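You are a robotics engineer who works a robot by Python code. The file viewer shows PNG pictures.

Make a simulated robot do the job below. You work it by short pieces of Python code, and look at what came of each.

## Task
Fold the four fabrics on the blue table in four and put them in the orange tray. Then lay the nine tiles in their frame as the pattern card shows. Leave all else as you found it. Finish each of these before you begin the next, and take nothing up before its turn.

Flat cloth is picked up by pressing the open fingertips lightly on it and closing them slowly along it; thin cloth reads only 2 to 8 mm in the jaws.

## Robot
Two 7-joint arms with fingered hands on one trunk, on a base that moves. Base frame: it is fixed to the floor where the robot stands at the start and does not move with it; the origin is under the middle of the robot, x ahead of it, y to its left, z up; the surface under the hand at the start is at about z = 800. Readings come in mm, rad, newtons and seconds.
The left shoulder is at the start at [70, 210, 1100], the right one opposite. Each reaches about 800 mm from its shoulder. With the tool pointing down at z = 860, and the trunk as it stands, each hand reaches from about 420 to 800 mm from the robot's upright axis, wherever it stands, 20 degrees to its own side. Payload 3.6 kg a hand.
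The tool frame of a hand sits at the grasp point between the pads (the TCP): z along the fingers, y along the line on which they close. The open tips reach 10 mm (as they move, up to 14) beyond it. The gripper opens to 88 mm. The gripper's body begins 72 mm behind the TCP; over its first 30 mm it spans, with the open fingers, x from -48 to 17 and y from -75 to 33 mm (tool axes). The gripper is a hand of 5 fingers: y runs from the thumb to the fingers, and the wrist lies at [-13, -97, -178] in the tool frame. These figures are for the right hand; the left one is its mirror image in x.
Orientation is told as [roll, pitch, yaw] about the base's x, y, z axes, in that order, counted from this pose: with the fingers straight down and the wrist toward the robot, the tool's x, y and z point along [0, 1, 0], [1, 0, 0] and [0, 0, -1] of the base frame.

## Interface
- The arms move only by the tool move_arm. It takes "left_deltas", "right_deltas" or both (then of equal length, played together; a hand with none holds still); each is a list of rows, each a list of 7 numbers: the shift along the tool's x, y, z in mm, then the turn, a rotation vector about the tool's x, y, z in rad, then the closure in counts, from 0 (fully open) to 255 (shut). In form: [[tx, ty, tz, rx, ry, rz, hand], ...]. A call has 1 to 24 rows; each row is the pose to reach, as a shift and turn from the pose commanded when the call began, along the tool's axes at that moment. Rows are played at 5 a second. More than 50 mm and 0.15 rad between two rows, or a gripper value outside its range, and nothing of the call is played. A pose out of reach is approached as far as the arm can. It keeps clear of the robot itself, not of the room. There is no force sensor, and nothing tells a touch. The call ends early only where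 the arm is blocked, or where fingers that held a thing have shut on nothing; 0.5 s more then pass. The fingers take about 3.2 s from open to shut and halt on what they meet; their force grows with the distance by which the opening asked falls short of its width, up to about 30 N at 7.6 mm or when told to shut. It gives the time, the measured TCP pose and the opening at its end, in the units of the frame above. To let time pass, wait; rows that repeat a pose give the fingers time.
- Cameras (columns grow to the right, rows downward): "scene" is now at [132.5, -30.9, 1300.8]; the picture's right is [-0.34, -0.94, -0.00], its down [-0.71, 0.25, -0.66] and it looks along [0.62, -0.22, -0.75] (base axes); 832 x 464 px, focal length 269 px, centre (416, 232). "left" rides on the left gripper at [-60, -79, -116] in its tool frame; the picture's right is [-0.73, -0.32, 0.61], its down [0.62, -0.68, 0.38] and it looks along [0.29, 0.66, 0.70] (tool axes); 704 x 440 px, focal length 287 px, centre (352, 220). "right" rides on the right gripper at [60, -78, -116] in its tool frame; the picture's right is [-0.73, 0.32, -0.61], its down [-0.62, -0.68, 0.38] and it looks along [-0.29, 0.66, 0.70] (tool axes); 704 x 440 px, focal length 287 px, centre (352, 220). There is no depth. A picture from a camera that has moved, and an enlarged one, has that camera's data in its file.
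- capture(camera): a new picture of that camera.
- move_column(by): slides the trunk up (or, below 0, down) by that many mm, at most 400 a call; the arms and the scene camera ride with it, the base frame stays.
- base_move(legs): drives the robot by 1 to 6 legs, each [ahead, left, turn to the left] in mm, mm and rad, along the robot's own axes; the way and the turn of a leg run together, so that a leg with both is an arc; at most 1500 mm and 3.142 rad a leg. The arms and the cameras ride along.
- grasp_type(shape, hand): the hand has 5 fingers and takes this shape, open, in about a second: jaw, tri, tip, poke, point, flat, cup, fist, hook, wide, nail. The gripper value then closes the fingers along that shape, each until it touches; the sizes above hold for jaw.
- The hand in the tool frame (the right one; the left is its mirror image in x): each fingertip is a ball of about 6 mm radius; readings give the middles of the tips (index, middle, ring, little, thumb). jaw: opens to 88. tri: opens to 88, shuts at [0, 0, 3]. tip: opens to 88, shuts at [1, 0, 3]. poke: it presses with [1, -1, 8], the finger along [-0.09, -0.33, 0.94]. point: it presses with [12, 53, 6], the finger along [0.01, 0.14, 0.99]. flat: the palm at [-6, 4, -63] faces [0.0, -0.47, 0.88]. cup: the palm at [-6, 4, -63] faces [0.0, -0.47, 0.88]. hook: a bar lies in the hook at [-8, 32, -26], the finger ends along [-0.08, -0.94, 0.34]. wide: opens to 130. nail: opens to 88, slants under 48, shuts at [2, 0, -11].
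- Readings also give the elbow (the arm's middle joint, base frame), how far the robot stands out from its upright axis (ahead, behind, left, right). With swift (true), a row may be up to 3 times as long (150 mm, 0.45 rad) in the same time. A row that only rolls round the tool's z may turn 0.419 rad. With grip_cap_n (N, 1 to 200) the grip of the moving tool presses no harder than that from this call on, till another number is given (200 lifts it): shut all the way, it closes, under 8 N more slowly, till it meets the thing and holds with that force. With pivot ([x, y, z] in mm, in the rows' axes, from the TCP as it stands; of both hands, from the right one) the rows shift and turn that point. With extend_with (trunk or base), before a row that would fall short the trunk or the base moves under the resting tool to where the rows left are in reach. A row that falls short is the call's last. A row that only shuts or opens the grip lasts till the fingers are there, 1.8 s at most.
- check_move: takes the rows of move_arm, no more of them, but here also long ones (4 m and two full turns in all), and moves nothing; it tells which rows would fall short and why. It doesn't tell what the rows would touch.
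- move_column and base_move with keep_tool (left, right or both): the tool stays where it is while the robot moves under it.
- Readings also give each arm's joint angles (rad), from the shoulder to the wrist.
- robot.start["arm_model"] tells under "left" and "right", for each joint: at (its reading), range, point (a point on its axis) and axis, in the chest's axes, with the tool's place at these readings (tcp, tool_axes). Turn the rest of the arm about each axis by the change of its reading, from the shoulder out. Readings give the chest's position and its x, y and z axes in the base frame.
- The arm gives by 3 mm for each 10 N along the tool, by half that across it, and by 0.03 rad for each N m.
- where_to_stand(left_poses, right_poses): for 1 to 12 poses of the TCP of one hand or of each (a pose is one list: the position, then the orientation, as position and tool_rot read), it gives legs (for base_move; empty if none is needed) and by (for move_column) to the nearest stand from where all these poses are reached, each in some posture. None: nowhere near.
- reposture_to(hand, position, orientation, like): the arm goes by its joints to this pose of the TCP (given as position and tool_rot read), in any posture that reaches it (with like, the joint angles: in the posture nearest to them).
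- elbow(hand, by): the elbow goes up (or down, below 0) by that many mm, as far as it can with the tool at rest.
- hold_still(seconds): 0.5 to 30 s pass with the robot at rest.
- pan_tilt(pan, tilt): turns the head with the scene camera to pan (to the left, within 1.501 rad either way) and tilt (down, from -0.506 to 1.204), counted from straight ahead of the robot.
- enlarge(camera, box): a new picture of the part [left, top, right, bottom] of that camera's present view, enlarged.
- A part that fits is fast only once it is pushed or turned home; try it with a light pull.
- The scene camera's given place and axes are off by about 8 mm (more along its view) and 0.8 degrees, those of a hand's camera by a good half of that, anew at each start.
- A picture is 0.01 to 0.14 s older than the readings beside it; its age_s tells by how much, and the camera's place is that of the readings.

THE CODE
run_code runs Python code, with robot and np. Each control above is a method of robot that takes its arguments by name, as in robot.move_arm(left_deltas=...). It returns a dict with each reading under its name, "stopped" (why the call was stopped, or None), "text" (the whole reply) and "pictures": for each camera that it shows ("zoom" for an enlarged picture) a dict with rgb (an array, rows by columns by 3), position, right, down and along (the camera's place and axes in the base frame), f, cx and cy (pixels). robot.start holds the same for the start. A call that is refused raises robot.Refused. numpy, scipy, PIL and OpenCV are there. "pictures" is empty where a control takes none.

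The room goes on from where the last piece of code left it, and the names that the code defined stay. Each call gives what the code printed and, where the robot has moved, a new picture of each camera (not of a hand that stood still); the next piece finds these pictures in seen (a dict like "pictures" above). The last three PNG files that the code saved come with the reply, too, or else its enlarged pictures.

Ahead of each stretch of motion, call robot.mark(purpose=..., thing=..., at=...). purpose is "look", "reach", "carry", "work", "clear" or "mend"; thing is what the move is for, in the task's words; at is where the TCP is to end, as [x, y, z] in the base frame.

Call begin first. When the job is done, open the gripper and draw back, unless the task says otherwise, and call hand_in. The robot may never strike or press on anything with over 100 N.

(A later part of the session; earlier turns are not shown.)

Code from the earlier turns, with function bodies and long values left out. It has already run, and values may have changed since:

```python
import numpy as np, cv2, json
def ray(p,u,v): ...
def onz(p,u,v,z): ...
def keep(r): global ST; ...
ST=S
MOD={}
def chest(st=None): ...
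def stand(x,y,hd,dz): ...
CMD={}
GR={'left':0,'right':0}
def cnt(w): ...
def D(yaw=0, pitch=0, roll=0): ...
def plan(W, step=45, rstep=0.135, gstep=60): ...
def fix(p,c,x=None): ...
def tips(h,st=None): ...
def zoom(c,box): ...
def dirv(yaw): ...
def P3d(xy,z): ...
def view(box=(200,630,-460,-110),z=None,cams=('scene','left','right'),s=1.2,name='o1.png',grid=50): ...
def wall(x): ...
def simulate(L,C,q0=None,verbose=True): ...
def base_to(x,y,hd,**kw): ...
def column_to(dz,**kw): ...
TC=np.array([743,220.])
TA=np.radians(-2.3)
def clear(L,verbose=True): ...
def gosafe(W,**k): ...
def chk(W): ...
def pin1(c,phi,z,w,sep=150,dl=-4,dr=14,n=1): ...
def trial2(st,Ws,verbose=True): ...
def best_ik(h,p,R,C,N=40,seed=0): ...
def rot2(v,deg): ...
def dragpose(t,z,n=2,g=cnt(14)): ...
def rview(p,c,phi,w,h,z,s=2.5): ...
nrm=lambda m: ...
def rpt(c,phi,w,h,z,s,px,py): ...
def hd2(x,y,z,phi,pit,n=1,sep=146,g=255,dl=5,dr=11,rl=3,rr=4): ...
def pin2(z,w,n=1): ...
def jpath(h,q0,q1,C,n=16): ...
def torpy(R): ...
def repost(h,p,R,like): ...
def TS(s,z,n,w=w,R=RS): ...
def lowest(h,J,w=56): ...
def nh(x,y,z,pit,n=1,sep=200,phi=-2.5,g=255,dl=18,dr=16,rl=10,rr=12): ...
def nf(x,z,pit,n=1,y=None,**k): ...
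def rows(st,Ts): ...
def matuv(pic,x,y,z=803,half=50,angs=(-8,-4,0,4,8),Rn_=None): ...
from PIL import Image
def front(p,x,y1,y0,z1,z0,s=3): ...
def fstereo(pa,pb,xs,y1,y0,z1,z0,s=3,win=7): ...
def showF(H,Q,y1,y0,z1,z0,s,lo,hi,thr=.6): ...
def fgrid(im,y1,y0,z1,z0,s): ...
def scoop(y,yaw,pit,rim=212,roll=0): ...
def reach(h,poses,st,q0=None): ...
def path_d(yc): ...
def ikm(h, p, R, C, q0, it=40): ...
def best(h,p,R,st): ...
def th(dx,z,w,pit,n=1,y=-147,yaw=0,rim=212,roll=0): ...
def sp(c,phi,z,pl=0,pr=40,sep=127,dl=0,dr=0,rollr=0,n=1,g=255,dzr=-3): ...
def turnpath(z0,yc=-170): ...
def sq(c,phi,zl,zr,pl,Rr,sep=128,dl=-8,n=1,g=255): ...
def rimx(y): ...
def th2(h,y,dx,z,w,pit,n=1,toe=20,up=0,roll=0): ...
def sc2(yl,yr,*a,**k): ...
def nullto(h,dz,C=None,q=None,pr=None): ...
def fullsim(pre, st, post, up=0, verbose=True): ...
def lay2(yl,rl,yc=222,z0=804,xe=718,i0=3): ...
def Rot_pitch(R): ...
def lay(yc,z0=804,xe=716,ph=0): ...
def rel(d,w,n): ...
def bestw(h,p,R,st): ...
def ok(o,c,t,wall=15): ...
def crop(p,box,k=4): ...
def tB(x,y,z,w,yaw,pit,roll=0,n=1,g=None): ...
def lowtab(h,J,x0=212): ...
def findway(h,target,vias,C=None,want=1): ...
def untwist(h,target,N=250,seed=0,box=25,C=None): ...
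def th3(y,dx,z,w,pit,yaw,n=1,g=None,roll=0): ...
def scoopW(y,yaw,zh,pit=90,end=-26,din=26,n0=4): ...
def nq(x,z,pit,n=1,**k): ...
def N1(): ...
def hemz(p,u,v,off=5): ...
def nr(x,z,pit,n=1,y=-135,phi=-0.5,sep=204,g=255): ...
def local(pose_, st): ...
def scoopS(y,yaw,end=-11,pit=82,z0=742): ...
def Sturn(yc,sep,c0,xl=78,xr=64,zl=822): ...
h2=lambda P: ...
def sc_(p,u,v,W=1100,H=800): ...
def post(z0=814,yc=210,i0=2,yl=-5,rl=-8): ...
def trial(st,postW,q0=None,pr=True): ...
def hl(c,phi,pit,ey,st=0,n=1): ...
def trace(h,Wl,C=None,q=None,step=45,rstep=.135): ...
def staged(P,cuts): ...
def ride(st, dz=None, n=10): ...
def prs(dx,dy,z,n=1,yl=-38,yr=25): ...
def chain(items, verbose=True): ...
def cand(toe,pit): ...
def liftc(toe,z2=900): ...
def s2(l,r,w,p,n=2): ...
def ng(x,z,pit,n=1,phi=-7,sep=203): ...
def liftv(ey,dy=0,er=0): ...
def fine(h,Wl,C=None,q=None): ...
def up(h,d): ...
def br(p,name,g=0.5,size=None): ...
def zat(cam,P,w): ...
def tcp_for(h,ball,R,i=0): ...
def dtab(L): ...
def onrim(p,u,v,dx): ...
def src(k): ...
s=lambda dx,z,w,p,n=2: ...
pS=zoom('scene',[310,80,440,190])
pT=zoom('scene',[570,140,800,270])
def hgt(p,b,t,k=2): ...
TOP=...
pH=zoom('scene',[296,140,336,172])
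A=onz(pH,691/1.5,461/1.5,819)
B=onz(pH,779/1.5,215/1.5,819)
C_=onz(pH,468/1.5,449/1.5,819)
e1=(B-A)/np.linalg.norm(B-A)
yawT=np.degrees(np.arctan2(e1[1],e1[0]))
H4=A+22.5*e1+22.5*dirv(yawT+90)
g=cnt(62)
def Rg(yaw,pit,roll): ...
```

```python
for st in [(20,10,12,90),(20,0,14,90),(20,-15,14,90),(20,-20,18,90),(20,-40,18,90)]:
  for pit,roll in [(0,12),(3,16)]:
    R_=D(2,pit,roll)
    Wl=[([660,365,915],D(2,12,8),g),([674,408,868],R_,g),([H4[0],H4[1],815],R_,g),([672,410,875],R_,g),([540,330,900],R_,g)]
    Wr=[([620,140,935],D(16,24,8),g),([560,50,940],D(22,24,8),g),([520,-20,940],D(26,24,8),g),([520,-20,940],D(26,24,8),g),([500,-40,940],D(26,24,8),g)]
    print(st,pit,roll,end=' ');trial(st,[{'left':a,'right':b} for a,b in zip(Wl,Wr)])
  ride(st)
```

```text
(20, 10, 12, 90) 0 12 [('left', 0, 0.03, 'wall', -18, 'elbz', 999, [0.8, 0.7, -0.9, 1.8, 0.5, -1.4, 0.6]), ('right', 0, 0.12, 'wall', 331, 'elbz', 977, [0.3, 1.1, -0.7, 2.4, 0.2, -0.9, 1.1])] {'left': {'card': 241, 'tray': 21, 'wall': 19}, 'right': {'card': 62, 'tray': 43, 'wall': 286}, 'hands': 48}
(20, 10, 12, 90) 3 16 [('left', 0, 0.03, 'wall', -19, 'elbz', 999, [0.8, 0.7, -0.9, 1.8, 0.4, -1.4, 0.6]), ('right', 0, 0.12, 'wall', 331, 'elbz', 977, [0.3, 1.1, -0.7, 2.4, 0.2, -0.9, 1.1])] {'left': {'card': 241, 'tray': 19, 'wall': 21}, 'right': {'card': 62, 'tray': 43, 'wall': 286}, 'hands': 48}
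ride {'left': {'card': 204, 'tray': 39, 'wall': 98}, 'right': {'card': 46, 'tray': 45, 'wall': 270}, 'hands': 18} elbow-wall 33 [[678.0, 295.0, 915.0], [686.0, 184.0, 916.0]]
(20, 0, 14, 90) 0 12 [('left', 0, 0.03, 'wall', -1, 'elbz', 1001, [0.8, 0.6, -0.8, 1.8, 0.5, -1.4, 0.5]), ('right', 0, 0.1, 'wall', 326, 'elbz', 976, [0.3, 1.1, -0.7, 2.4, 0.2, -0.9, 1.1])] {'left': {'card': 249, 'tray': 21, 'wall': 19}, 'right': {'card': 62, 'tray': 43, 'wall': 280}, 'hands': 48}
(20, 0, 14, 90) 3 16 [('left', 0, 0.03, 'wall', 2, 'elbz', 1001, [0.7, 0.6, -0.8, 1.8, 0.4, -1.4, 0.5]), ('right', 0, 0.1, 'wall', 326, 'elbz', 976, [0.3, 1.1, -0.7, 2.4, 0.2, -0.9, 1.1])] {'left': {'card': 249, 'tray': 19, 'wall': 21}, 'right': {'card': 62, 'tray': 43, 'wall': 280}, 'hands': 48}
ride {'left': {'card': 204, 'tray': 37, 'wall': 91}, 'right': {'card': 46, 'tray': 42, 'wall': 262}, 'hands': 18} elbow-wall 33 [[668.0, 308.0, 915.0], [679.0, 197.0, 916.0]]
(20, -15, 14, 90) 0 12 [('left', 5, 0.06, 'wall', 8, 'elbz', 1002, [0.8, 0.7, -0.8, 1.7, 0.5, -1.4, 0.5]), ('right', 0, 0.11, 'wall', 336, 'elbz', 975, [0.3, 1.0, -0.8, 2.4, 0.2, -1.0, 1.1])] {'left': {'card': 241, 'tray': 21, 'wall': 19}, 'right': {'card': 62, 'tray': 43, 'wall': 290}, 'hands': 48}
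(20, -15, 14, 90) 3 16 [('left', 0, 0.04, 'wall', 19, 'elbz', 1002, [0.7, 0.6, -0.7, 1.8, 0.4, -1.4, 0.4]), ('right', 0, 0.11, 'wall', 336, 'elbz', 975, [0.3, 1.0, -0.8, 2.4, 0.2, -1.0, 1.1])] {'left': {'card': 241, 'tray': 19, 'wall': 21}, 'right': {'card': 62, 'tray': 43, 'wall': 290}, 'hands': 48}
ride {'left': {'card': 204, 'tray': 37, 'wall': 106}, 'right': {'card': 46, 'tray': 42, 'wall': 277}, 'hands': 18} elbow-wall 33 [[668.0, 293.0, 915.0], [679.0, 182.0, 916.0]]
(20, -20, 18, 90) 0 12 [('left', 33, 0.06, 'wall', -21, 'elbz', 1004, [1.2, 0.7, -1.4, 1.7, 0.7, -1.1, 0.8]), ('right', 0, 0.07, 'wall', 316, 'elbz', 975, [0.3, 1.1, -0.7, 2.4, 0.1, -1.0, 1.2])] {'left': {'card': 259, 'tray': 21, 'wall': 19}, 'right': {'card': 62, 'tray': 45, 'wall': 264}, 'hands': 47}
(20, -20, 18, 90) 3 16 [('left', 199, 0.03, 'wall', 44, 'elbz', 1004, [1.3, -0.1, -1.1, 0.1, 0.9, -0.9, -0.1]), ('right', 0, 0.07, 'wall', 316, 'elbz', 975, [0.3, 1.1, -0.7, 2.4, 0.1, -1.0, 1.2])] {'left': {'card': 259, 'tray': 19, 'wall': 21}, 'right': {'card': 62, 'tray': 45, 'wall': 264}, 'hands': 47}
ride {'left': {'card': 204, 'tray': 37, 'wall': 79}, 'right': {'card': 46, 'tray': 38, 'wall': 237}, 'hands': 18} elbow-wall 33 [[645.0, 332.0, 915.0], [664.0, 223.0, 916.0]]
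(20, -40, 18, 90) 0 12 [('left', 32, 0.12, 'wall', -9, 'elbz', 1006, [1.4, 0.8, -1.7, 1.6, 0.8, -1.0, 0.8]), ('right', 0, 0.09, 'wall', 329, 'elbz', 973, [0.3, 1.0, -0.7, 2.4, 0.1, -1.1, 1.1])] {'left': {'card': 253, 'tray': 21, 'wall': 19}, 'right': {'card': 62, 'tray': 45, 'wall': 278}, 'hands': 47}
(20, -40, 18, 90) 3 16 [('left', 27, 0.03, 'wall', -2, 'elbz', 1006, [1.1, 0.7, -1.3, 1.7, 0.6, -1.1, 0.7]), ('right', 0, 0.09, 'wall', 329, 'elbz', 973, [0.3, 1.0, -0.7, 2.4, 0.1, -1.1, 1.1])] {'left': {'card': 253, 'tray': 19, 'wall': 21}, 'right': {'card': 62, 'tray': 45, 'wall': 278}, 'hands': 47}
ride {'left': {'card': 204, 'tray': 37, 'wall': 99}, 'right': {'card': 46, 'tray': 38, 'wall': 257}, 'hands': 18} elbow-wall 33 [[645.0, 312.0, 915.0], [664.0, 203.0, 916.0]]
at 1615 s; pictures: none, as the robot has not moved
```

```python
for st in [(20,10,12,90),(20,0,14,90),(20,-15,14,90),(20,0,12,70),(20,-15,14,70)]:
  for pit,roll in [(2,12),(4,14)]:
    R_=D(2,pit,roll)
    Wl=[([665,365,912],D(2,14,8),g),([675,409,866],R_,g),([H4[0],H4[1],815],R_,g)]
    Wr=[([620,140,935],D(16,24,8),g),([560,50,940],D(22,24,8),g),([520,-20,940],D(26,24,8),g)]
    print(st,pit,roll,end=' ');trial(st,[{'left':a,'right':b} for a,b in zip(Wl,Wr)])
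    Wl+=[([673,410,870],D(2,10,roll),g),([570,300,910],D(0,26,8),g)];Wr+=[Wr[-1],([500,-40,940],D(26,24,8),g)]
    print('      ',end=' ');trial(st,[{'left':a,'right':b} for a,b in zip(Wl,Wr)])
```

```text
(20, 10, 12, 90) 2 12 [('left', 0, 0.43, 'wall', 28, 'elbz', 998, [1.0, 0.3, -0.7, 0.6, 0.5, -0.8, 0.0]), ('right', 0, 0.2, 'wall', 331, 'elbz', 977, [0.4, 1.0, -0.8, 2.3, 0.2, -0.9, 1.0])] {'left': {'card': 240, 'tray': 22, 'wall': 19}, 'right': {'card': 62, 'tray': 43, 'wall': 286}, 'hands': 48}
       [('left', 0, 0.42, 'wall', 15, 'elbz', 974, [0.4, 0.6, -0.6, 1.9, 0.1, -1.0, 0.6]), ('right', 0, 0.12, 'wall', 331, 'elbz', 977, [0.3, 1.1, -0.7, 2.4, 0.2, -0.9, 1.1])] {'left': {'card': 240, 'tray': 22, 'wall': 19}, 'right': {'card': 62, 'tray': 43, 'wall': 286}, 'hands': 48}
(20, 10, 12, 90) 4 14 [('left', 0, 0.43, 'wall', 33, 'elbz', 998, [1.0, 0.3, -0.7, 0.7, 0.4, -0.8, 0.1]), ('right', 0, 0.2, 'wall', 331, 'elbz', 977, [0.4, 1.0, -0.8, 2.3, 0.2, -0.9, 1.0])] {'left': {'card': 240, 'tray': 20, 'wall': 20}, 'right': {'card': 62, 'tray': 43, 'wall': 286}, 'hands': 48}
       [('left', 0, 0.42, 'wall', 15, 'elbz', 973, [0.4, 0.6, -0.6, 1.9, 0.1, -1.0, 0.6]), ('right', 0, 0.12, 'wall', 331, 'elbz', 977, [0.3, 1.1, -0.7, 2.4, 0.2, -0.9, 1.1])] {'left': {'card': 240, 'tray': 20, 'wall': 20}, 'right': {'card': 62, 'tray': 43, 'wall': 286}, 'hands': 48}
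(20, 0, 14, 90) 2 12 [('left', 0, 0.41, 'wall', 28, 'elbz', 1000, [1.1, 0.2, -0.7, 0.4, 0.6, -0.7, -0.1]), ('right', 0, 0.18, 'wall', 326, 'elbz', 976, [0.4, 1.0, -0.8, 2.3, 0.2, -1.0, 1.0])] {'left': {'card': 247, 'tray': 22, 'wall': 19}, 'right': {'card': 62, 'tray': 43, 'wall': 280}, 'hands': 48}
       [('left', 0, 0.41, 'wall', 24, 'elbz', 976, [0.5, 0.6, -0.6, 1.9, 0.1, -1.0, 0.6]), ('right', 0, 0.1, 'wall', 326, 'elbz', 976, [0.3, 1.1, -0.7, 2.4, 0.2, -0.9, 1.1])] {'left': {'card': 247, 'tray': 22, 'wall': 19}, 'right': {'card': 62, 'tray': 43, 'wall': 280}, 'hands': 48}
(20, 0, 14, 90) 4 14 [('left', 0, 0.46, 'wall', 35, 'elbz', 1000, [1.0, 0.2, -0.7, 0.6, 0.5, -0.7, 0.0]), ('right', 0, 0.18, 'wall', 326, 'elbz', 976, [0.4, 1.0, -0.8, 2.3, 0.2, -1.0, 1.0])] {'left': {'card': 247, 'tray': 20, 'wall': 20}, 'right': {'card': 62, 'tray': 43, 'wall': 280}, 'hands': 48}
       [('left', 0, 0.45, 'wall', 25, 'elbz', 976, [0.5, 0.6, -0.6, 1.9, 0.1, -1.0, 0.6]), ('right', 0, 0.1, 'wall', 326, 'elbz', 976, [0.3, 1.1, -0.7, 2.4, 0.2, -0.9, 1.1])] {'left': {'card': 247, 'tray': 20, 'wall': 20}, 'right': {'card': 62, 'tray': 43, 'wall': 280}, 'hands': 48}
(20, -15, 14, 90) 2 12 [('left', 0, 0.24, 'wall', 28, 'elbz', 1001, [1.1, 0.2, -0.7, 0.3, 0.6, -0.6, -0.2]), ('right', 0, 0.19, 'wall', 336, 'elbz', 975, [0.4, 0.9, -0.8, 2.3, 0.2, -1.0, 1.0])] {'left': {'card': 239, 'tray': 22, 'wall': 19}, 'right': {'card': 62, 'tray': 43, 'wall': 290}, 'hands': 48}
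       [('left', 0, 0.24, 'wall', 28, 'elbz', 981, [0.5, 0.6, -0.6, 1.9, 0.1, -0.9, 0.6]), ('right', 0, 0.11, 'wall', 336, 'elbz', 975, [0.3, 1.0, -0.8, 2.4, 0.2, -1.0, 1.1])] {'left': {'card': 239, 'tray': 22, 'wall': 19}, 'right': {'card': 62, 'tray': 43, 'wall': 290}, 'hands': 48}
(20, -15, 14, 90) 4 14 [('left', 0, 0.44, 'wall', 35, 'elbz', 1001, [1.0, 0.2, -0.7, 0.5, 0.5, -0.7, -0.1]), ('right', 0, 0.19, 'wall', 336, 'elbz', 975, [0.4, 0.9, -0.8, 2.3, 0.2, -1.0, 1.0])] {'left': {'card': 239, 'tray': 20, 'wall': 20}, 'right': {'card': 62, 'tray': 43, 'wall': 290}, 'hands': 48}
       [('left', 0, 0.44, 'wall', 33, 'elbz', 980, [0.5, 0.6, -0.6, 1.9, 0.1, -0.9, 0.6]), ('right', 0, 0.11, 'wall', 336, 'elbz', 975, [0.3, 1.0, -0.8, 2.4, 0.2, -1.0, 1.1])] {'left': {'card': 239, 'tray': 20, 'wall': 20}, 'right': {'card': 62, 'tray': 43, 'wall': 290}, 'hands': 48}
(20, 0, 12, 70) 2 12 [('left', 0, 0.4, 'wall', 28, 'elbz', 981, [1.0, 0.3, -0.7, 0.7, 0.5, -0.8, 0.0]), ('right', 0, 0.17, 'wall', 338, 'elbz', 962, [0.5, 0.9, -0.8, 2.3, 0.3, -1.0, 1.0])] {'left': {'card': 230, 'tray': 22, 'wall': 19}, 'right': {'card': 62, 'tray': 30, 'wall': 293}, 'hands': 48}
       [('left', 0, 0.39, 'wall', 15, 'elbz', 951, [0.5, 0.6, -0.6, 1.9, 0.1, -1.0, 0.6]), ('right', 0, 0.09, 'wall', 338, 'elbz', 962, [0.4, 1.0, -0.7, 2.4, 0.3, -1.0, 1.0])] {'left': {'card': 230, 'tray': 22, 'wall': 19}, 'right': {'card': 62, 'tray': 30, 'wall': 293}, 'hands': 48}
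(20, 0, 12, 70) 4 14 [('left', 0, 0.4, 'wall', 35, 'elbz', 981, [1.0, 0.3, -0.7, 0.8, 0.5, -0.8, 0.1]), ('right', 0, 0.17, 'wall', 338, 'elbz', 962, [0.5, 0.9, -0.8, 2.3, 0.3, -1.0, 1.0])] {'left': {'card': 230, 'tray': 20, 'wall': 20}, 'right': {'card': 62, 'tray': 30, 'wall': 293}, 'hands': 48}
       [('left', 0, 0.39, 'wall', 16, 'elbz', 951, [0.5, 0.6, -0.6, 1.9, 0.1, -1.0, 0.6]), ('right', 0, 0.09, 'wall', 338, 'elbz', 962, [0.4, 1.0, -0.7, 2.4, 0.3, -1.0, 1.0])] {'left': {'card': 230, 'tray': 20, 'wall': 20}, 'right': {'card': 62, 'tray': 30, 'wall': 293}, 'hands': 48}
(20, -15, 14, 70) 2 12 [('left', 0, 0.43, 'wall', 28, 'elbz', 983, [1.1, 0.2, -0.7, 0.5, 0.6, -0.7, -0.1]), ('right', 0, 0.16, 'wall', 336, 'elbz', 961, [0.4, 0.9, -0.8, 2.4, 0.2, -1.1, 1.0])] {'left': {'card': 235, 'tray': 22, 'wall': 19}, 'right': {'card': 62, 'tray': 30, 'wall': 290}, 'hands': 48}
       [('left', 0, 0.43, 'wall', 28, 'elbz', 967, [0.5, 0.6, -0.6, 1.9, 0.2, -1.0, 0.6]), ('right', 0, 0.08, 'wall', 336, 'elbz', 961, [0.4, 1.0, -0.7, 2.4, 0.2, -1.0, 1.0])] {'left': {'card': 235, 'tray': 22, 'wall': 19}, 'right': {'card': 62, 'tray': 30, 'wall': 290}, 'hands': 48}
(20, -15, 14, 70) 4 14 [('left', 0, 0.44, 'wall', 35, 'elbz', 983, [1.0, 0.3, -0.7, 0.6, 0.5, -0.7, -0.0]), ('right', 0, 0.16, 'wall', 336, 'elbz', 961, [0.4, 0.9, -0.8, 2.4, 0.2, -1.1, 1.0])] {'left': {'card': 235, 'tray': 20, 'wall': 20}, 'right': {'card': 62, 'tray': 30, 'wall': 290}, 'hands': 48}
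       [('left', 0, 0.43, 'wall', 28, 'elbz', 967, [0.5, 0.6, -0.6, 1.9, 0.2, -1.0, 0.6]), ('right', 0, 0.08, 'wall', 336, 'elbz', 961, [0.4, 1.0, -0.7, 2.4, 0.2, -1.0, 1.0])] {'left': {'card': 235, 'tray': 20, 'wall': 20}, 'right': {'card': 62, 'tray': 30, 'wall': 290}, 'hands': 48}
at 1615 s; pictures: none, as the robot has not moved
```

```python
robot.mark(purpose='reach',thing='half-red tile beside the tray',at=[679,417,815])
base_to(17,-12,14)
r=keep(robot.grasp_type(shape='tri',hand='left'));GR['left']=0
R_=D(2,4,14);g=cnt(64)
Wl=[([665,362,912],D(2,14,8),g),([674,407,872],R_,g)]
Wr=[([620,120,938],D(16,24,8),cnt(60)),([560,-10,945],D(22,20,8),cnt(60))]
W={'left':Wl,'right':Wr};L=plan(W);o=simulate(L,chest());c=clear(L);t=chk(W);print(t)
if ok(o,c,t): gosafe(W)
print(np.array(ST['left_fingertips']))
V=view((620,750,350,480),z=819,cams=('scene','left'),s=4,name='o1.png',grid=20)
```

```text
base [18.0, -8.9, 0.245] stands [740.0, 270.0, 400.0, 290.0] None
left err 0.0 margin 0.48 wall 45 q [ 1.04  0.3  -0.74  0.78  0.49 -0.89  0.05] elbow end [ 275.  351. 1055.]
right err 0.0 margin 0.25 wall 338 q [ 0.55  0.81 -0.77  2.17  0.32 -1.1   0.95] elbow end [ 319. -362. 1009.]
{'left': {'card': 245, 'tray': 24, 'wall': 31}, 'right': {'card': 52, 'tray': 43, 'wall': 292}, 'hands': 53}
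every row is in reach
["left joints allow a turn about the tool's z of: [0.349, -0.873]", "right joints allow a turn about the tool's z of: [0.349, -4.014]"]
 left p=[674.2 406.3 872.2] err=[ 0.2 -0.7  0.2] rerr=[0.1  0.21 0.02] w=63.1 elb=[272.0, 350.0, 1054.0] q=[ 1.03  0.3  -0.73  0.8   0.48 -0.9   0.06]
 right p=[559.9 -10.2 945. ] err=[-0.1 -0.2  0. ] rerr=[ 0.12 -0.21  0.01] w=57.9 elb=[317.0, -362.0, 1007.0] q=[ 0.55  0.81 -0.76  2.17  0.32 -1.11  0.95]
 t 1619.9 chest [19.0, -6.9, 1190.4] stands [800.0, 270.0, 360.0, 490.0] stopped: None
[[ -6.4  37.9   3.4]
 [  6.6  38.    3.4]
 [ 21.6  -5.3 -45.9]
 [ 30.1  -6.5 -52.4]
 [  0.  -38.9   1.9]]
at 1620 s; pictures: scene, right, left, o1.png
```

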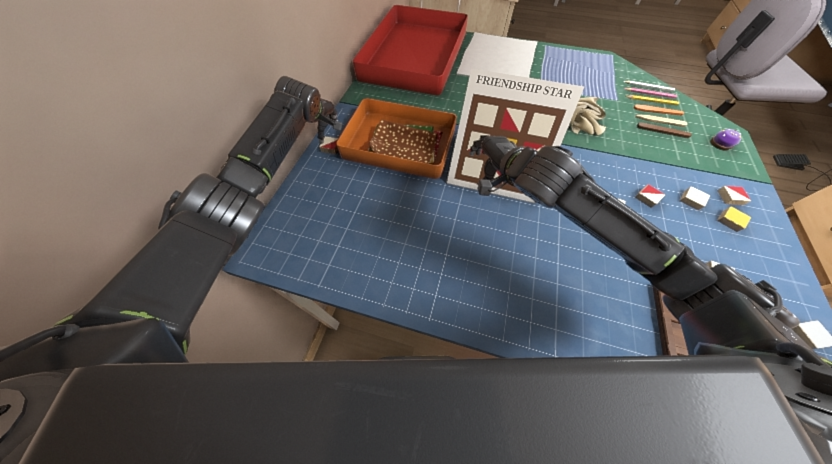

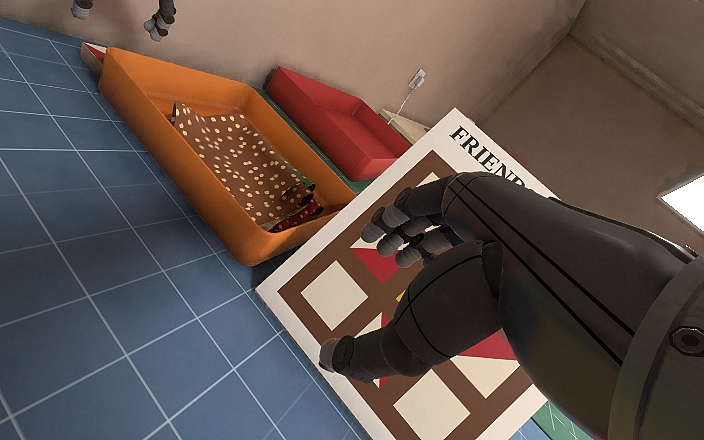

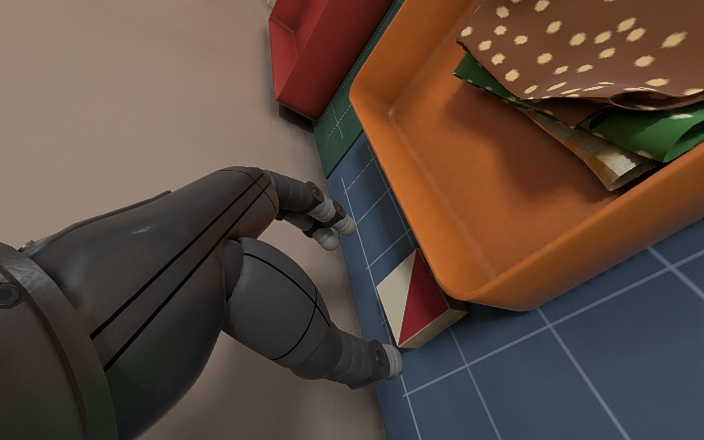

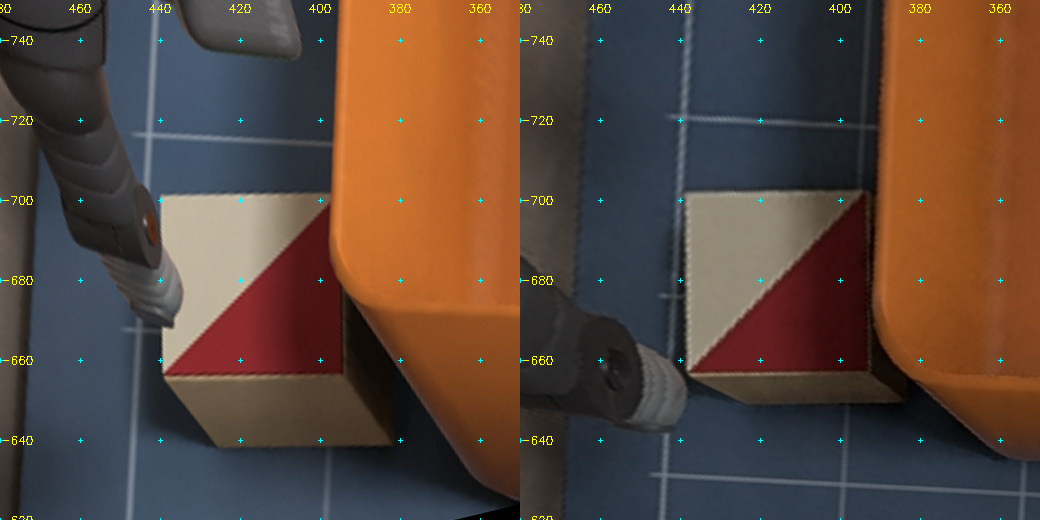

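```python
R_=D(1,2,12);Pg=np.array([679.8,415.5,816.3])
Wl=[(Pg+[-1,-4,22],R_,g,3),(Pg,R_,cnt(58),4)]
W={'left':Wl};L=plan(W);o=simulate(L,chest());c=clear(L);t=chk(W);print(t)
if ok(o,c,t) and gosafe(W):
    print(tips('left').round(1))
    gosafe({'left':[(Pg,R_,cnt(46),2),(Pg,R_,cnt(34),3)]},grip_cap_n=10)
    print(tips('left').round(1),ST['left_width'])
pL=zoom('left',[290,190,460,380]);br(pL,'z1.png',g=0.7)
```

```text
left err 7.0 margin 0.16 wall 30 q [ 1.13  0.15 -0.79  0.28  0.69 -0.63 -0.19] elbow end [ 304.  311. 1078.]
{'left': {'card': 267, 'tray': 20, 'wall': 22}}
left hand would fall short: row 7 (row 7: the arm is stretched; short by 7.0 mm and 0.0 rad; the last pose is in reach with the trunk moved by -50.0 m
at 1620 s; pictures: scene, z1.png
```

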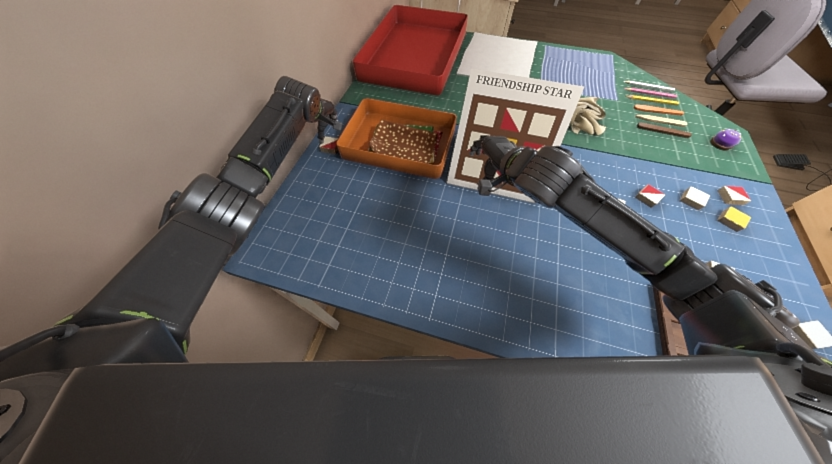

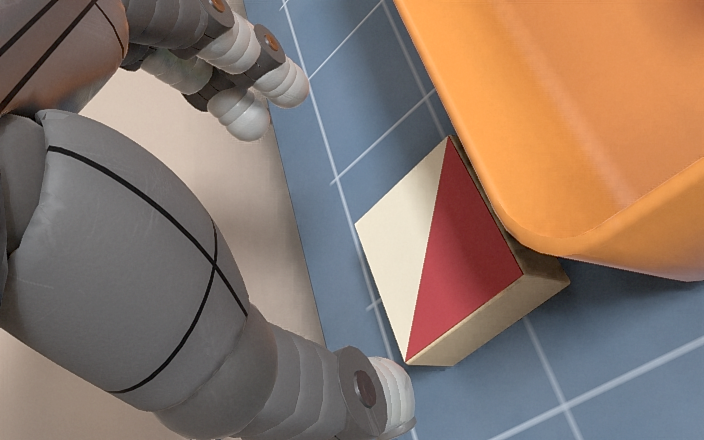

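```python
column_to(62)
Wl=[(Pg+[-1,-3,14],R_,g,2),(Pg,R_,cnt(58),3)]
W={'left':Wl};L=plan(W);o=simulate(L,chest());c=clear(L);t=chk(W);print(t)
if ok(o,c,t) and gosafe(W):
    print(tips('left').round(1))
    gosafe({'left':[(Pg,R_,cnt(46),2),(Pg,R_,cnt(34),3)]},grip_cap_n=10)
    print(tips('left').round(1),ST['left_width'])
pL=zoom('left',[290,190,460,380]);br(pL,'z1.png',g=0.7)
```

```text
chest [18.5, -7.4, 1162.0] None
left err 0.0 margin 0.38 wall 29 q [ 1.13  0.19 -0.71  0.41  0.61 -0.73 -0.16] elbow end [ 299.  323. 1051.]
{'left': {'card': 264, 'tray': 20, 'wall': 22}}
every row is in reach
["left joints allow a turn about the tool's z of: [0.0, -0.698]"]
 left p=[680.8 415.4 815.6] err=[ 1.  -0.1 -0.7] rerr=[-0.13 -0.09  0.06] w=57.5 elb=[295.0, 325.0, 1048.0] q=[ 1.11  0.2  -0.7   0.44  0.61 -0.74 -0.15]
 t 1623.2 chest [18.9, -7.4, 1162.0] stands [810.0, 270.0, 320.0, 500.0] stopped: None
[[715.6 410.3 812.8]
 [716.4 423.4 815.3]
 [673.5 426.9 864.7]
 [671.1 435.7 871.3]
 [644.8 415.8 812.2]]
["left joints allow a turn about the tool's z of: [0.0, -0.698]"]
 left p=[680.6 415.6 815.4] err=[ 0.8  0.1 -0.9] rerr=[-0.13 -0.09  0.06] w=41.3 elb=[295.0, 325.0, 1048.0] q=[ 1.11  0.2  -0.7   0.44  0.61 -0.74 -0.16]
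 t 1625.1 chest [19.0, -7.4, 1162.0] stands [800.0, 270.0, 320.0, 500.0] stopped: None
[[707.7 408.3 811.3]
 [708.8 424.  814.3]
 [672.1 425.2 870.7]
 [671.5 432.8 877.7]
 [654.5 415.5 812.9]] 41.3
at 1625 s; pictures: scene, right, left, z1.png
```

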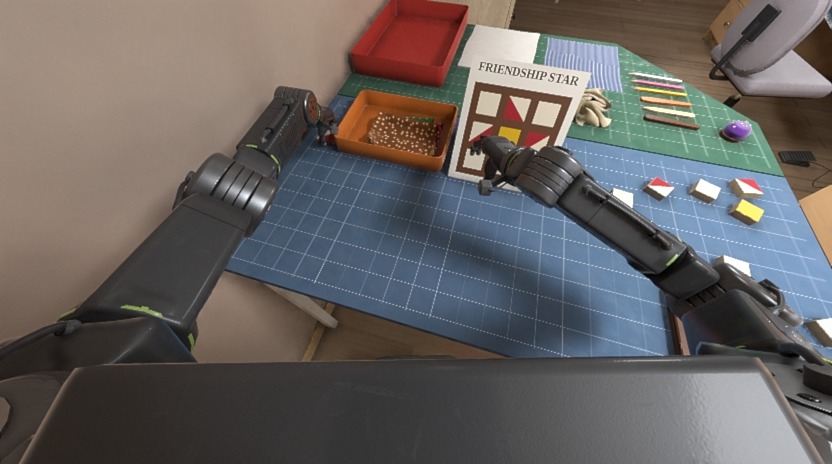

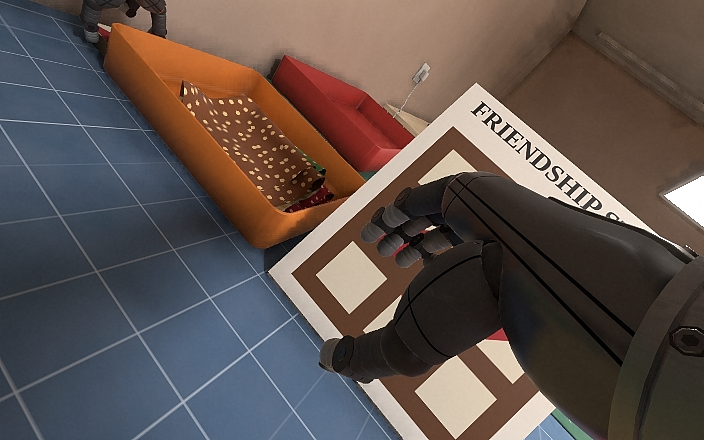

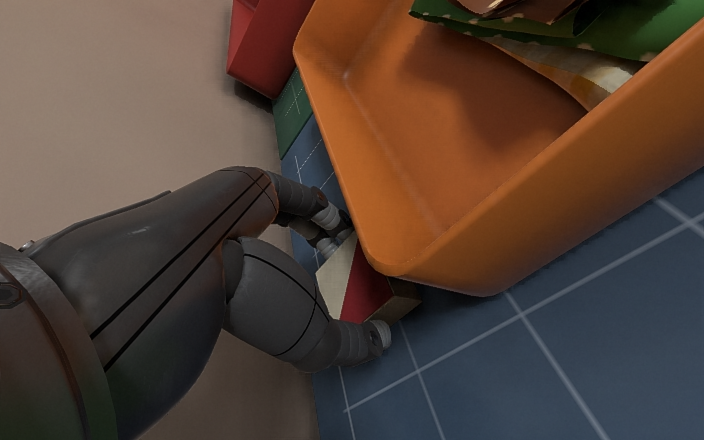

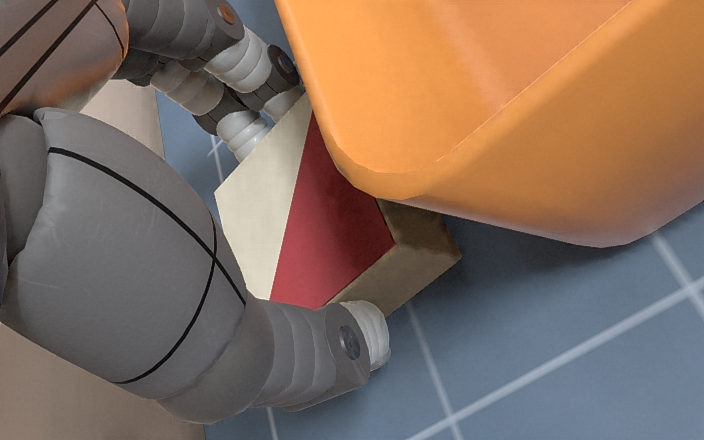

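```python
import time,itertools
FC0=np.array([344,-540.]);PH=-3.5;PT=66
def cell(i,j): return FC0+PT*(i*dirv(PH)[:2]+j*dirv(PH+90)[:2])
SEED={'right':[[0.8,0.5,-1.2,1.7,0.6,-1.0,0.4],[0.8,1.1,-1.4,2.1,0.8,-0.8,0.3],[0.7,0.3,-0.7,1.3,0.4,-0.9,0.5]]};SEED['left']=SEED['right']
def feas(h,p,R,C):
    best=(-9,None,None)
    for s_ in SEED[h]:
        q,e,pts=ikm(h,np.array(p,float),R,C,s_,it=26)
        if e>2 or q[5]>-0.1: continue
        m=MOD[h]['rng'];mg=np.minimum(q-m[:,0],m[:,1]-q);mg[3]=min(q[3]-0.25,m[3,1]-q[3])
        el=C[1].T@(pts[3]-C[0]);sc_=min(mg.min(),(np.hypot(el[0],el[1])-200)/300,(pts[3][2]-900)/200)
        if sc_>best[0]: best=(sc_,q,pts[3])
        if sc_>0.25: break
    return best
t0=time.time()
for st in [(10,-380,-3,90),(10,-450,-3,90),(10,-520,-3,90),(10,-450,-3,150),(10,-450,-3,40),(-30,-450,-3,90),(10,-450,-15,90)]:
    C=stand(st[0],st[1],np.radians(st[2]),st[3]);out=[]
    for yaw in (-3.5,86.5):
        out.append([round(max(feas('right',P3d(cell(i,j),823),D(yaw,2,8),C)[0],-1),2) for i in(1,0,-1) for j in(1,0,-1)])
    pk={n:[round(max(feas('right',(*xy,816),D(y_+k,2,8),C)[0],-1),2) for k in(0,90)] for n,xy,y_ in [('c1',(634,-372),-10),('h1',(694,-470),-37),('c2',(713,-583),-29),('h2',(747,-685),7),('y',(666,-660),-33),('c3',(498,-582),-9),('c4',(410,-700),-30),('h3',(300,-700),-10)]}
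    lf=[round(max(feas('left',P3d(cell(*ij),823),D(y_,2,12),C)[0],-1),2) for ij,y_ in(((0,1),-3.5),((1,0),-93.5))]
    print(st,'\n  y0',out[0],'\n  y90',out[1],'\n ',pk,'left',lf,round(time.time()-t0))
```

```text
(10, -380, -3, 90) 
  y0 [np.float64(0.16), np.float64(0.22), np.float64(0.24), np.float64(-0.01), np.float64(0.06), np.float64(0.07), -1, -1, -1] 
  y90 [np.float64(0.56), np.float64(0.51), np.float64(0.44), np.float64(0.48), np.float64(0.48), np.float64(0.52), np.float64(0.26), np.float64(0.26), np.float64(0.32)] 
  {'c1': [np.float64(0.35), -1], 'h1': [np.float64(0.27), -1], 'c2': [np.float64(0.44), -1], 'h2': [-1, -1], 'y': [np.float64(0.38), -1], 'c3': [np.float64(0.34), np.float64(0.42)], 'c4': [np.float64(0.27), np.float64(0.62)], 'h3': [np.float64(0.1), np.float64(0.57)]} left [-1, np.float64(0.61)] 0
(10, -450, -3, 90) 
  y0 [np.float64(0.15), np.float64(0.15), np.float64(0.21), np.float64(-0.17), np.float64(-0.0), np.float64(0.06), np.float64(-0.04), -1, -1] 
  y90 [np.float64(0.6), np.float64(0.57), np.float64(0.52), np.float64(0.51), np.float64(0.46), np.float64(0.46), np.float64(0.31), np.float64(0.25), np.float64(0.25)] 
  {'c1': [np.float64(0.28), -1], 'h1': [np.float64(0.13), -1], 'c2': [np.float64(0.41), -1], 'h2': [-1, -1], 'y': [np.float64(0.32), -1], 'c3': [np.float64(0.26), np.float64(0.49)], 'c4': [np.float64(0.11), np.float64(0.65)], 'h3': [-1, np.float64(0.42)]} left [np.float64(-0.31), np.float64(0.65)] 1
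(10, -520, -3, 90) 
  y0 [np.float64(0.15), np.float64(0.15), np.float64(0.14), np.float64(-0.27), np.float64(-0.18), np.float64(-0.02), np.float64(-0.17), np.float64(-0.03), -1] 
  y90 [np.float64(0.62), np.float64(0.61), np.float64(0.57), np.float64(0.61), np.float64(0.5), np.float64(0.45), np.float64(0.41), np.float64(0.3), np.float64(0.24)] 
  {'c1': [-1, -1], 'h1': [-1, -1], 'c2': [np.float64(0.27), -1], 'h2': [-1, -1], 'y': [np.float64(0.3), -1], 'c3': [np.float64(0.25), np.float64(0.54)], 'c4': [np.float64(-0.13), np.float64(0.57)], 'h3': [-1, np.float64(0.33)]} left [np.float64(-0.24), np.float64(0.53)] 1
(10, -450, -3, 150) 
  y0 [np.float64(-0.03), np.float64(0.21), np.float64(0.31), np.float64(-0.03), np.float64(0.24), np.float64(0.24), np.float64(0.08), np.float64(0.19), np.float64(0.13)] 
  y90 [np.float64(0.64), np.float64(0.61), np.float64(0.56), np.float64(0.67), np.float64(0.62), np.float64(0.61), np.float64(0.47), np.float64(0.42), np.float64(0.41)] 
  {'c1': [np.float64(0.16), -1], 'h1': [-1, -1], 'c2': [np.float64(-0.03), -1], 'h2': [-1, -1], 'y': [np.float64(0.41), -1], 'c3': [np.float64(0.29), np.float64(0.51)], 'c4': [np.float64(0.22), np.float64(0.77)], 'h3': [np.float64(0.2), np.float64(0.58)]} left [np.float64(-0.23), np.float64(0.72)] 2
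(10, -450, -3, 40) 
  y0 [np.float64(0.19), np.float64(0.16), np.float64(0.11), np.float64(-0.37), -1, -1, -1, -1, -1] 
  y90 [np.float64(0.57), np.float64(0.53), np.float64(0.48), np.float64(0.41), np.float64(0.36), np.float64(0.36), np.float64(0.2), np.float64(0.14), np.float64(0.14)] 
  {'c1': [np.float64(0.33), -1], 'h1': [np.float64(0.27), -1], 'c2': [np.float64(0.34), -1], 'h2': [np.float64(0.03), -1], 'y': [np.float64(0.34), np.float64(0.17)], 'c3': [np.float64(0.27), np.float64(0.47)], 'c4': [np.float64(0.07), np.float64(0.55)], 'h3': [-1, np.float64(0.32)]} left [-1, np.float64(0.56)] 2
(-30, -450, -3, 90) 
  y0 [np.float64(0.21), np.float64(0.22), np.float64(0.26), np.float64(-0.24), np.float64(0.1), np.float64(0.16), np.float64(-0.13), np.float64(0.01), -1] 
  y90 [np.float64(0.56), np.float64(0.53), np.float64(0.48), np.float64(0.62), np.float64(0.59), np.float64(0.54), np.float64(0.43), np.float64(0.38), np.float64(0.37)] 
  {'c1': [np.float64(0.07), -1], 'h1': [-1, -1], 'c2': [-1, -1], 'h2': [-1, -1], 'y': [np.float64(0.39), -1], 'c3': [np.float64(0.31), np.float64(0.43)], 'c4': [np.float64(0.17), np.float64(0.63)], 'h3': [np.float64(0.09), np.float64(0.54)]} left [np.float64(-0.33), np.float64(0.68)] 2
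(10, -450, -15, 90) 
  y0 [np.float64(0.22), np.float64(0.23), np.float64(0.26), np.float64(-0.21), np.float64(0.11), np.float64(0.15), np.float64(-0.11), np.float64(-0.01), -1] 
  y90 [np.float64(0.56), np.float64(0.53), np.float64(0.48), np.float64(0.61), np.float64(0.58), np.float64(0.54), np.float64(0.46), np.float64(0.4), np.float64(0.39)] 
  {'c1': [-1, -1], 'h1': [-1, -1], 'c2': [-1, -1], 'h2': [-1, -1], 'y': [np.float64(0.4), -1], 'c3': [np.float64(0.32), np.float64(0.43)], 'c4': [np.float64(0.17), np.float64(0.59)], 'h3': [np.float64(0.09), np.float64(0.51)]} left [np.float64(-0.27), np.float64(0.48)] 3
at 1625 s; pictures: none, as the robot has not moved
```

```python
p=fix(robot.capture(camera='scene')['pictures']['scene'],'scene');C0=chest()
def camat(st):
    C=stand(st[0],st[1],np.radians(st[2]),st[3]);Rr=C[1]@C0[1].T;q=dict(p)
    q['position']=Rr@(np.array(p['position'])-C0[0])+C[0]
    for k_ in('right','down','along'): q[k_]=Rr@np.array(p[k_])
    return q
q=camat((-235.5,-199.6,-2.9,89))
print('right foot',onz(q,518,302,0).round(),'left foot',onz(q,279,306,0).round(),'table corner',onz(q,639,229,800).round(),'far corner',onz(q,552,80,800).round())
print('drawers foot',[onz(q,u,v,0).round() for u,v in [(658,170),(625,97),(790,172)]])
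q=camat((-115,-299,-2.9,89));print(onz(q,503,328,0).round())
for st in [(5,-430,0,40),(5,-450,3,40),(5,-420,5,40),(0,-430,4,25),(5,-400,0,30),(5,-430,8,50)]:
    C=stand(st[0],st[1],np.radians(st[2]),st[3])
    f=lambda h,p_,R: round(float(max(feas(h,p_,R,C)[0],-1)),2)
    print(st,'\n  R90',[f('right',P3d(cell(i,j),823),D(86.5,2,8)) for i in(1,0,-1) for j in(1,0,-1)],'\n  L90',[f('left',P3d(cell(i,j),823),D(-93.5,2,-4)) for i in(1,0,-1) for j in(1,0,-1)])
    print('  R',{n:[f('right',(*xy,816),D(y_+k,2,8)) for k in(0,90)] for n,xy,y_ in [('c1',(634,-372),-10),('c2',(713,-583),-29),('h2',(747,-685),7),('y',(666,-660),-33),('c3',(498,-582),-9),('c4',(410,-700),-30),('h3',(300,-700),-10)]})
    print('  L',{n:[f('left',(*xy,816),D(y_+k,2,-4)) for k in(0,-90)] for n,xy,y_ in [('c1',(634,-372),-10),('h1',(694,-470),-37),('c2',(713,-583),-29),('c3',(498,-582),-9)]},'H4',f('left',P3d(cell(1,0),823),D(-93.5,2,12)))
```

```text
right foot [ 230. -749.    0.] left foot [290. 473.   0.] table corner [ 191. -779.  800.] far corner [ 828. -763.  800.]
drawers foot [array([ 1056., -1926.,     0.]), array([ 1855., -2066.,     0.]), array([  980., -2805.,     0.])]
[ 230. -743.    0.]
(5, -430, 0, 40) 
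  R90 [0.56, 0.52, 0.46, 0.37, 0.34, 0.36, 0.16, 0.12, 0.14] 
  L90 [0.6, 0.61, 0.47, 0.49, 0.62, 0.51, 0.27, 0.41, 0.5]
  R {'c1': [0.35, -1.0], 'c2': [0.35, -1.0], 'h2': [0.14, -1.0], 'y': [0.35, 0.2], 'c3': [0.27, 0.45], 'c4': [0.12, 0.57], 'h3': [-1.0, 0.34]}
  L {'c1': [0.47, -1.0], 'h1': [0.28, -1.0], 'c2': [-1.0, -1.0], 'c3': [0.29, 0.39]} H4 0.62
(5, -450, 3, 40) 
  R90 [0.58, 0.54, 0.48, 0.35, 0.3, 0.31, 0.14, 0.08, 0.09] 
  L90 [0.59, 0.6, 0.46, 0.5, 0.61, 0.51, 0.28, 0.4, 0.51]
  R {'c1': [0.35, -1.0], 'c2': [0.35, -1.0], 'h2': [0.4, -1.0], 'y': [0.33, 0.35], 'c3': [0.25, 0.47], 'c4': [0.06, 0.51], 'h3': [-1.0, 0.28]}
  L {'c1': [0.49, -1.0], 'h1': [0.12, -1.0], 'c2': [-1.0, -1.0], 'c3': [0.3, 0.37]} H4 0.63
(5, -420, 5, 40) 
  R90 [0.54, 0.52, 0.46, 0.3, 0.28, 0.31, 0.09, 0.06, 0.1] 
  L90 [0.59, 0.52, 0.32, 0.58, 0.58, 0.37, 0.36, 0.5, 0.38]
  R {'c1': [0.35, 0.26], 'c2': [0.35, -1.0], 'h2': [0.42, -1.0], 'y': [0.33, 0.32], 'c3': [0.25, 0.45], 'c4': [0.08, 0.55], 'h3': [-1.0, 0.33]}
  L {'c1': [0.48, -1.0], 'h1': [-1.0, -1.0], 'c2': [-1.0, -1.0], 'c3': [0.2, 0.19]} H4 0.57
(0, -430, 4, 25) 
  R90 [0.55, 0.51, 0.44, 0.31, 0.28, 0.3, 0.09, 0.06, 0.08] 
  L90 [0.58, 0.58, 0.37, 0.55, 0.62, 0.42, 0.32, 0.45, 0.43]
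  R {'c1': [0.35, 0.03], 'c2': [0.36, -1.0], 'h2': [0.39, -1.0], 'y': [0.33, 0.31], 'c3': [0.25, 0.44], 'c4': [0.07, 0.53], 'h3': [-1.0, 0.3]}
  L {'c1': [0.48, -1.0], 'h1': [-1.0, -1.0], 'c2': [-1.0, -1.0], 'c3': [0.24, 0.26]} H4 0.63
(5, -400, 0, 30) 
  R90 [0.54, 0.48, 0.41, 0.34, 0.33, 0.37, 0.12, 0.1, 0.15] 
  L90 [0.6, 0.58, 0.37, 0.53, 0.62, 0.41, 0.32, 0.47, 0.4]
  R {'c1': [0.36, -1.0], 'c2': [0.36, -1.0], 'h2': [-0.03, -1.0], 'y': [0.36, -0.01], 'c3': [0.29, 0.42], 'c4': [0.13, 0.61], 'h3': [-1.0, 0.39]}
  L {'c1': [0.46, -1.0], 'h1': [0.08, -1.0], 'c2': [-1.0, -1.0], 'c3': [0.22, 0.28]} H4 0.62
(5, -430, 8, 50) 
  R90 [0.52, 0.5, 0.52, 0.29, 0.26, 0.29, 0.08, 0.05, 0.09] 
  L90 [0.58, 0.48, 0.28, 0.62, 0.55, 0.35, 0.4, 0.53, 0.37]
  R {'c1': [0.34, 0.36], 'c2': [0.34, -1.0], 'h2': [0.52, -1.0], 'y': [0.32, 0.36], 'c3': [0.24, 0.48], 'c4': [0.07, 0.52], 'h3': [-1.0, 0.31]}
  L {'c1': [0.51, -1.0], 'h1': [-1.0, -1.0], 'c2': [-1.0, -1.0], 'c3': [0.18, 0.11]} H4 0.54
at 1625 s; pictures: none, as the robot has not moved
```

```python
def ridepath(st,n=12,verbose=True):
    bx,by,h_=ST['robot x, y, heading'];C0=chest();dz0=C0[0][2]-1100;L={h:[] for h in CMD};ew=999
    for f in np.linspace(0,1,n):
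        C=stand(bx+(st[0]-bx)*f,by+(st[1]-by)*f,h_+(np.radians(st[2])-h_)*f,dz0)
        for h in CMD:
            L[h].append((C[1]@(C0[1].T@(CMD[h][0]-C0[0]))+C[0],C[1]@C0[1].T@CMD[h][1],GR[h]))
            e=C[1]@(C0[1].T@(np.array(ST[h+'_elbow'])-C0[0]))+C[0];ew=min(ew,wall(e[0])-e[1]-65)
    c=clear(L,verbose);print('elbow-wall',round(ew));return c,ew
gc=GR['left']
Wl=[(Pg+[0,0,12],R_,gc,2),([675,411,872],D(1,8,12),gc),([600,330,912],D(0,22,8),gc),([520,235,912],D(-6,24,6),gc)]
Wr=[(None,None,None),(None,None,None),([540,-70,935],D(28,18,8),cnt(60)),([520,-125,935],D(32,16,8),cnt(60))]
W={'left':Wl,'right':Wr};L=plan(W);o=simulate(L,chest());c=clear(L);t=chk(W);print(t)
robot.mark(purpose='carry',thing='half-red tile',at=[410,-544,823])
if ok(o,c,t): gosafe(W)
print(ST['left_width']);cR,ew=ridepath((5,-440,1.5))
```

```text
left err 0.0 margin 0.29 wall 26 q [ 0.46  0.58 -0.67  2.09  0.18 -1.12  0.55] elbow end [131. 398. 934.]
right err 0.0 margin 0.22 wall 523 q [ 0.39  1.4  -0.65  2.29  0.78 -0.65  0.81] elbow end [ 256. -472. 1109.]
{'left': {'card': 209, 'tray': 21, 'wall': 22}, 'right': {'card': 71, 'tray': 102, 'wall': 468}, 'hands': 286}
every row is in reach
["left joints allow a turn about the tool's z of: [4.189, -0.873]", "right joints allow a turn about the tool's z of: [0.698, -0.175]"]
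 left p=[519.  235.9 911.2] err=[-1.   0.9 -0.8] rerr=[ 0.11 -0.39  0.03] w=40.7 elb=[126.0, 395.0, 932.0] q=[ 0.45  0.58 -0.64  2.09  0.19 -1.11  0.54]
 right p=[ 520.5 -124.2  934.1] err=[ 0.5  0.8 -0.9] rerr=[-0.27  0.43 -0.07] w=57.9 elb=[255.0, -473.0, 1105.0] q=[ 0.39  1.4  -0.64  2.3   0.78 -0.65  0.81]
 t 1628.3 chest [17.7, -8.1, 1161.4] stands [590.0, 270.0, 440.0, 580.0] stopped: None
40.7
{'left': {'card': 81, 'tray': 89, 'wall': 188}, 'right': {'card': 101, 'tray': 208, 'wall': 579}, 'hands': 286}
elbow-wall 36
at 1628 s; pictures: scene, right, left
```

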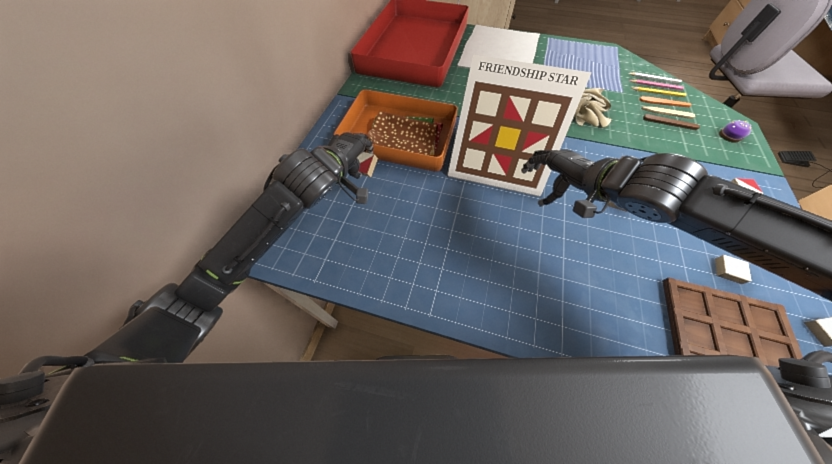

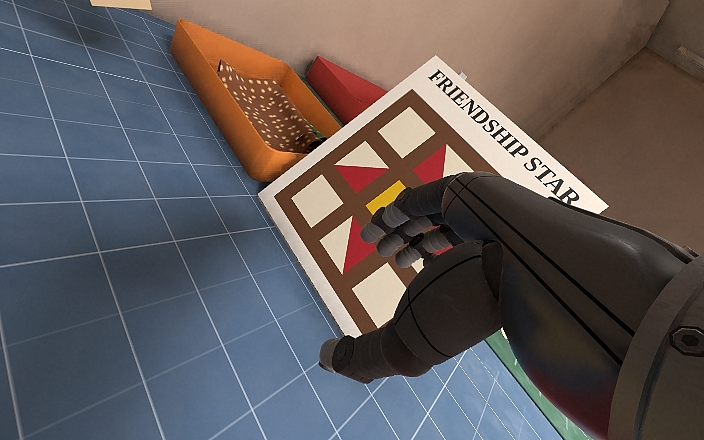

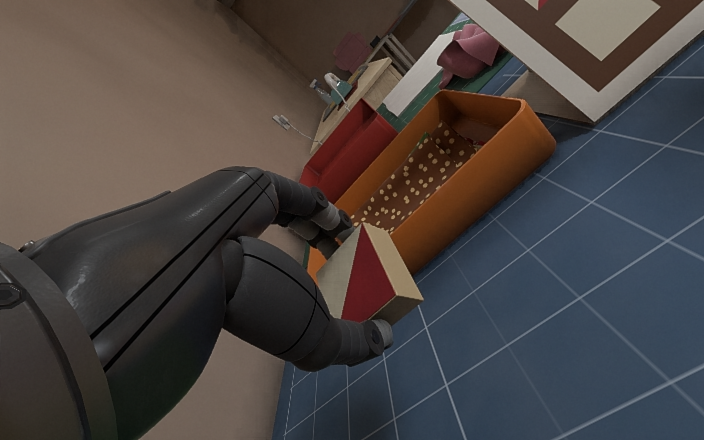

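```python
base_to(3,-440,1.5)
pC=zat('scene',[690,-68,920],190);Image.fromarray(pC['rgb']).save('z1.png')
pF=zat('scene',[344,-560,810],300);br(pF,'z2.png',g=0.8,size=(1664,928))
```

```text
base [4.2, -437.8, 0.029] stands [590.0, 270.0, 440.0, 580.0] None
at 1631 s; pictures: scene, right, left, z1.png, z2.png
```

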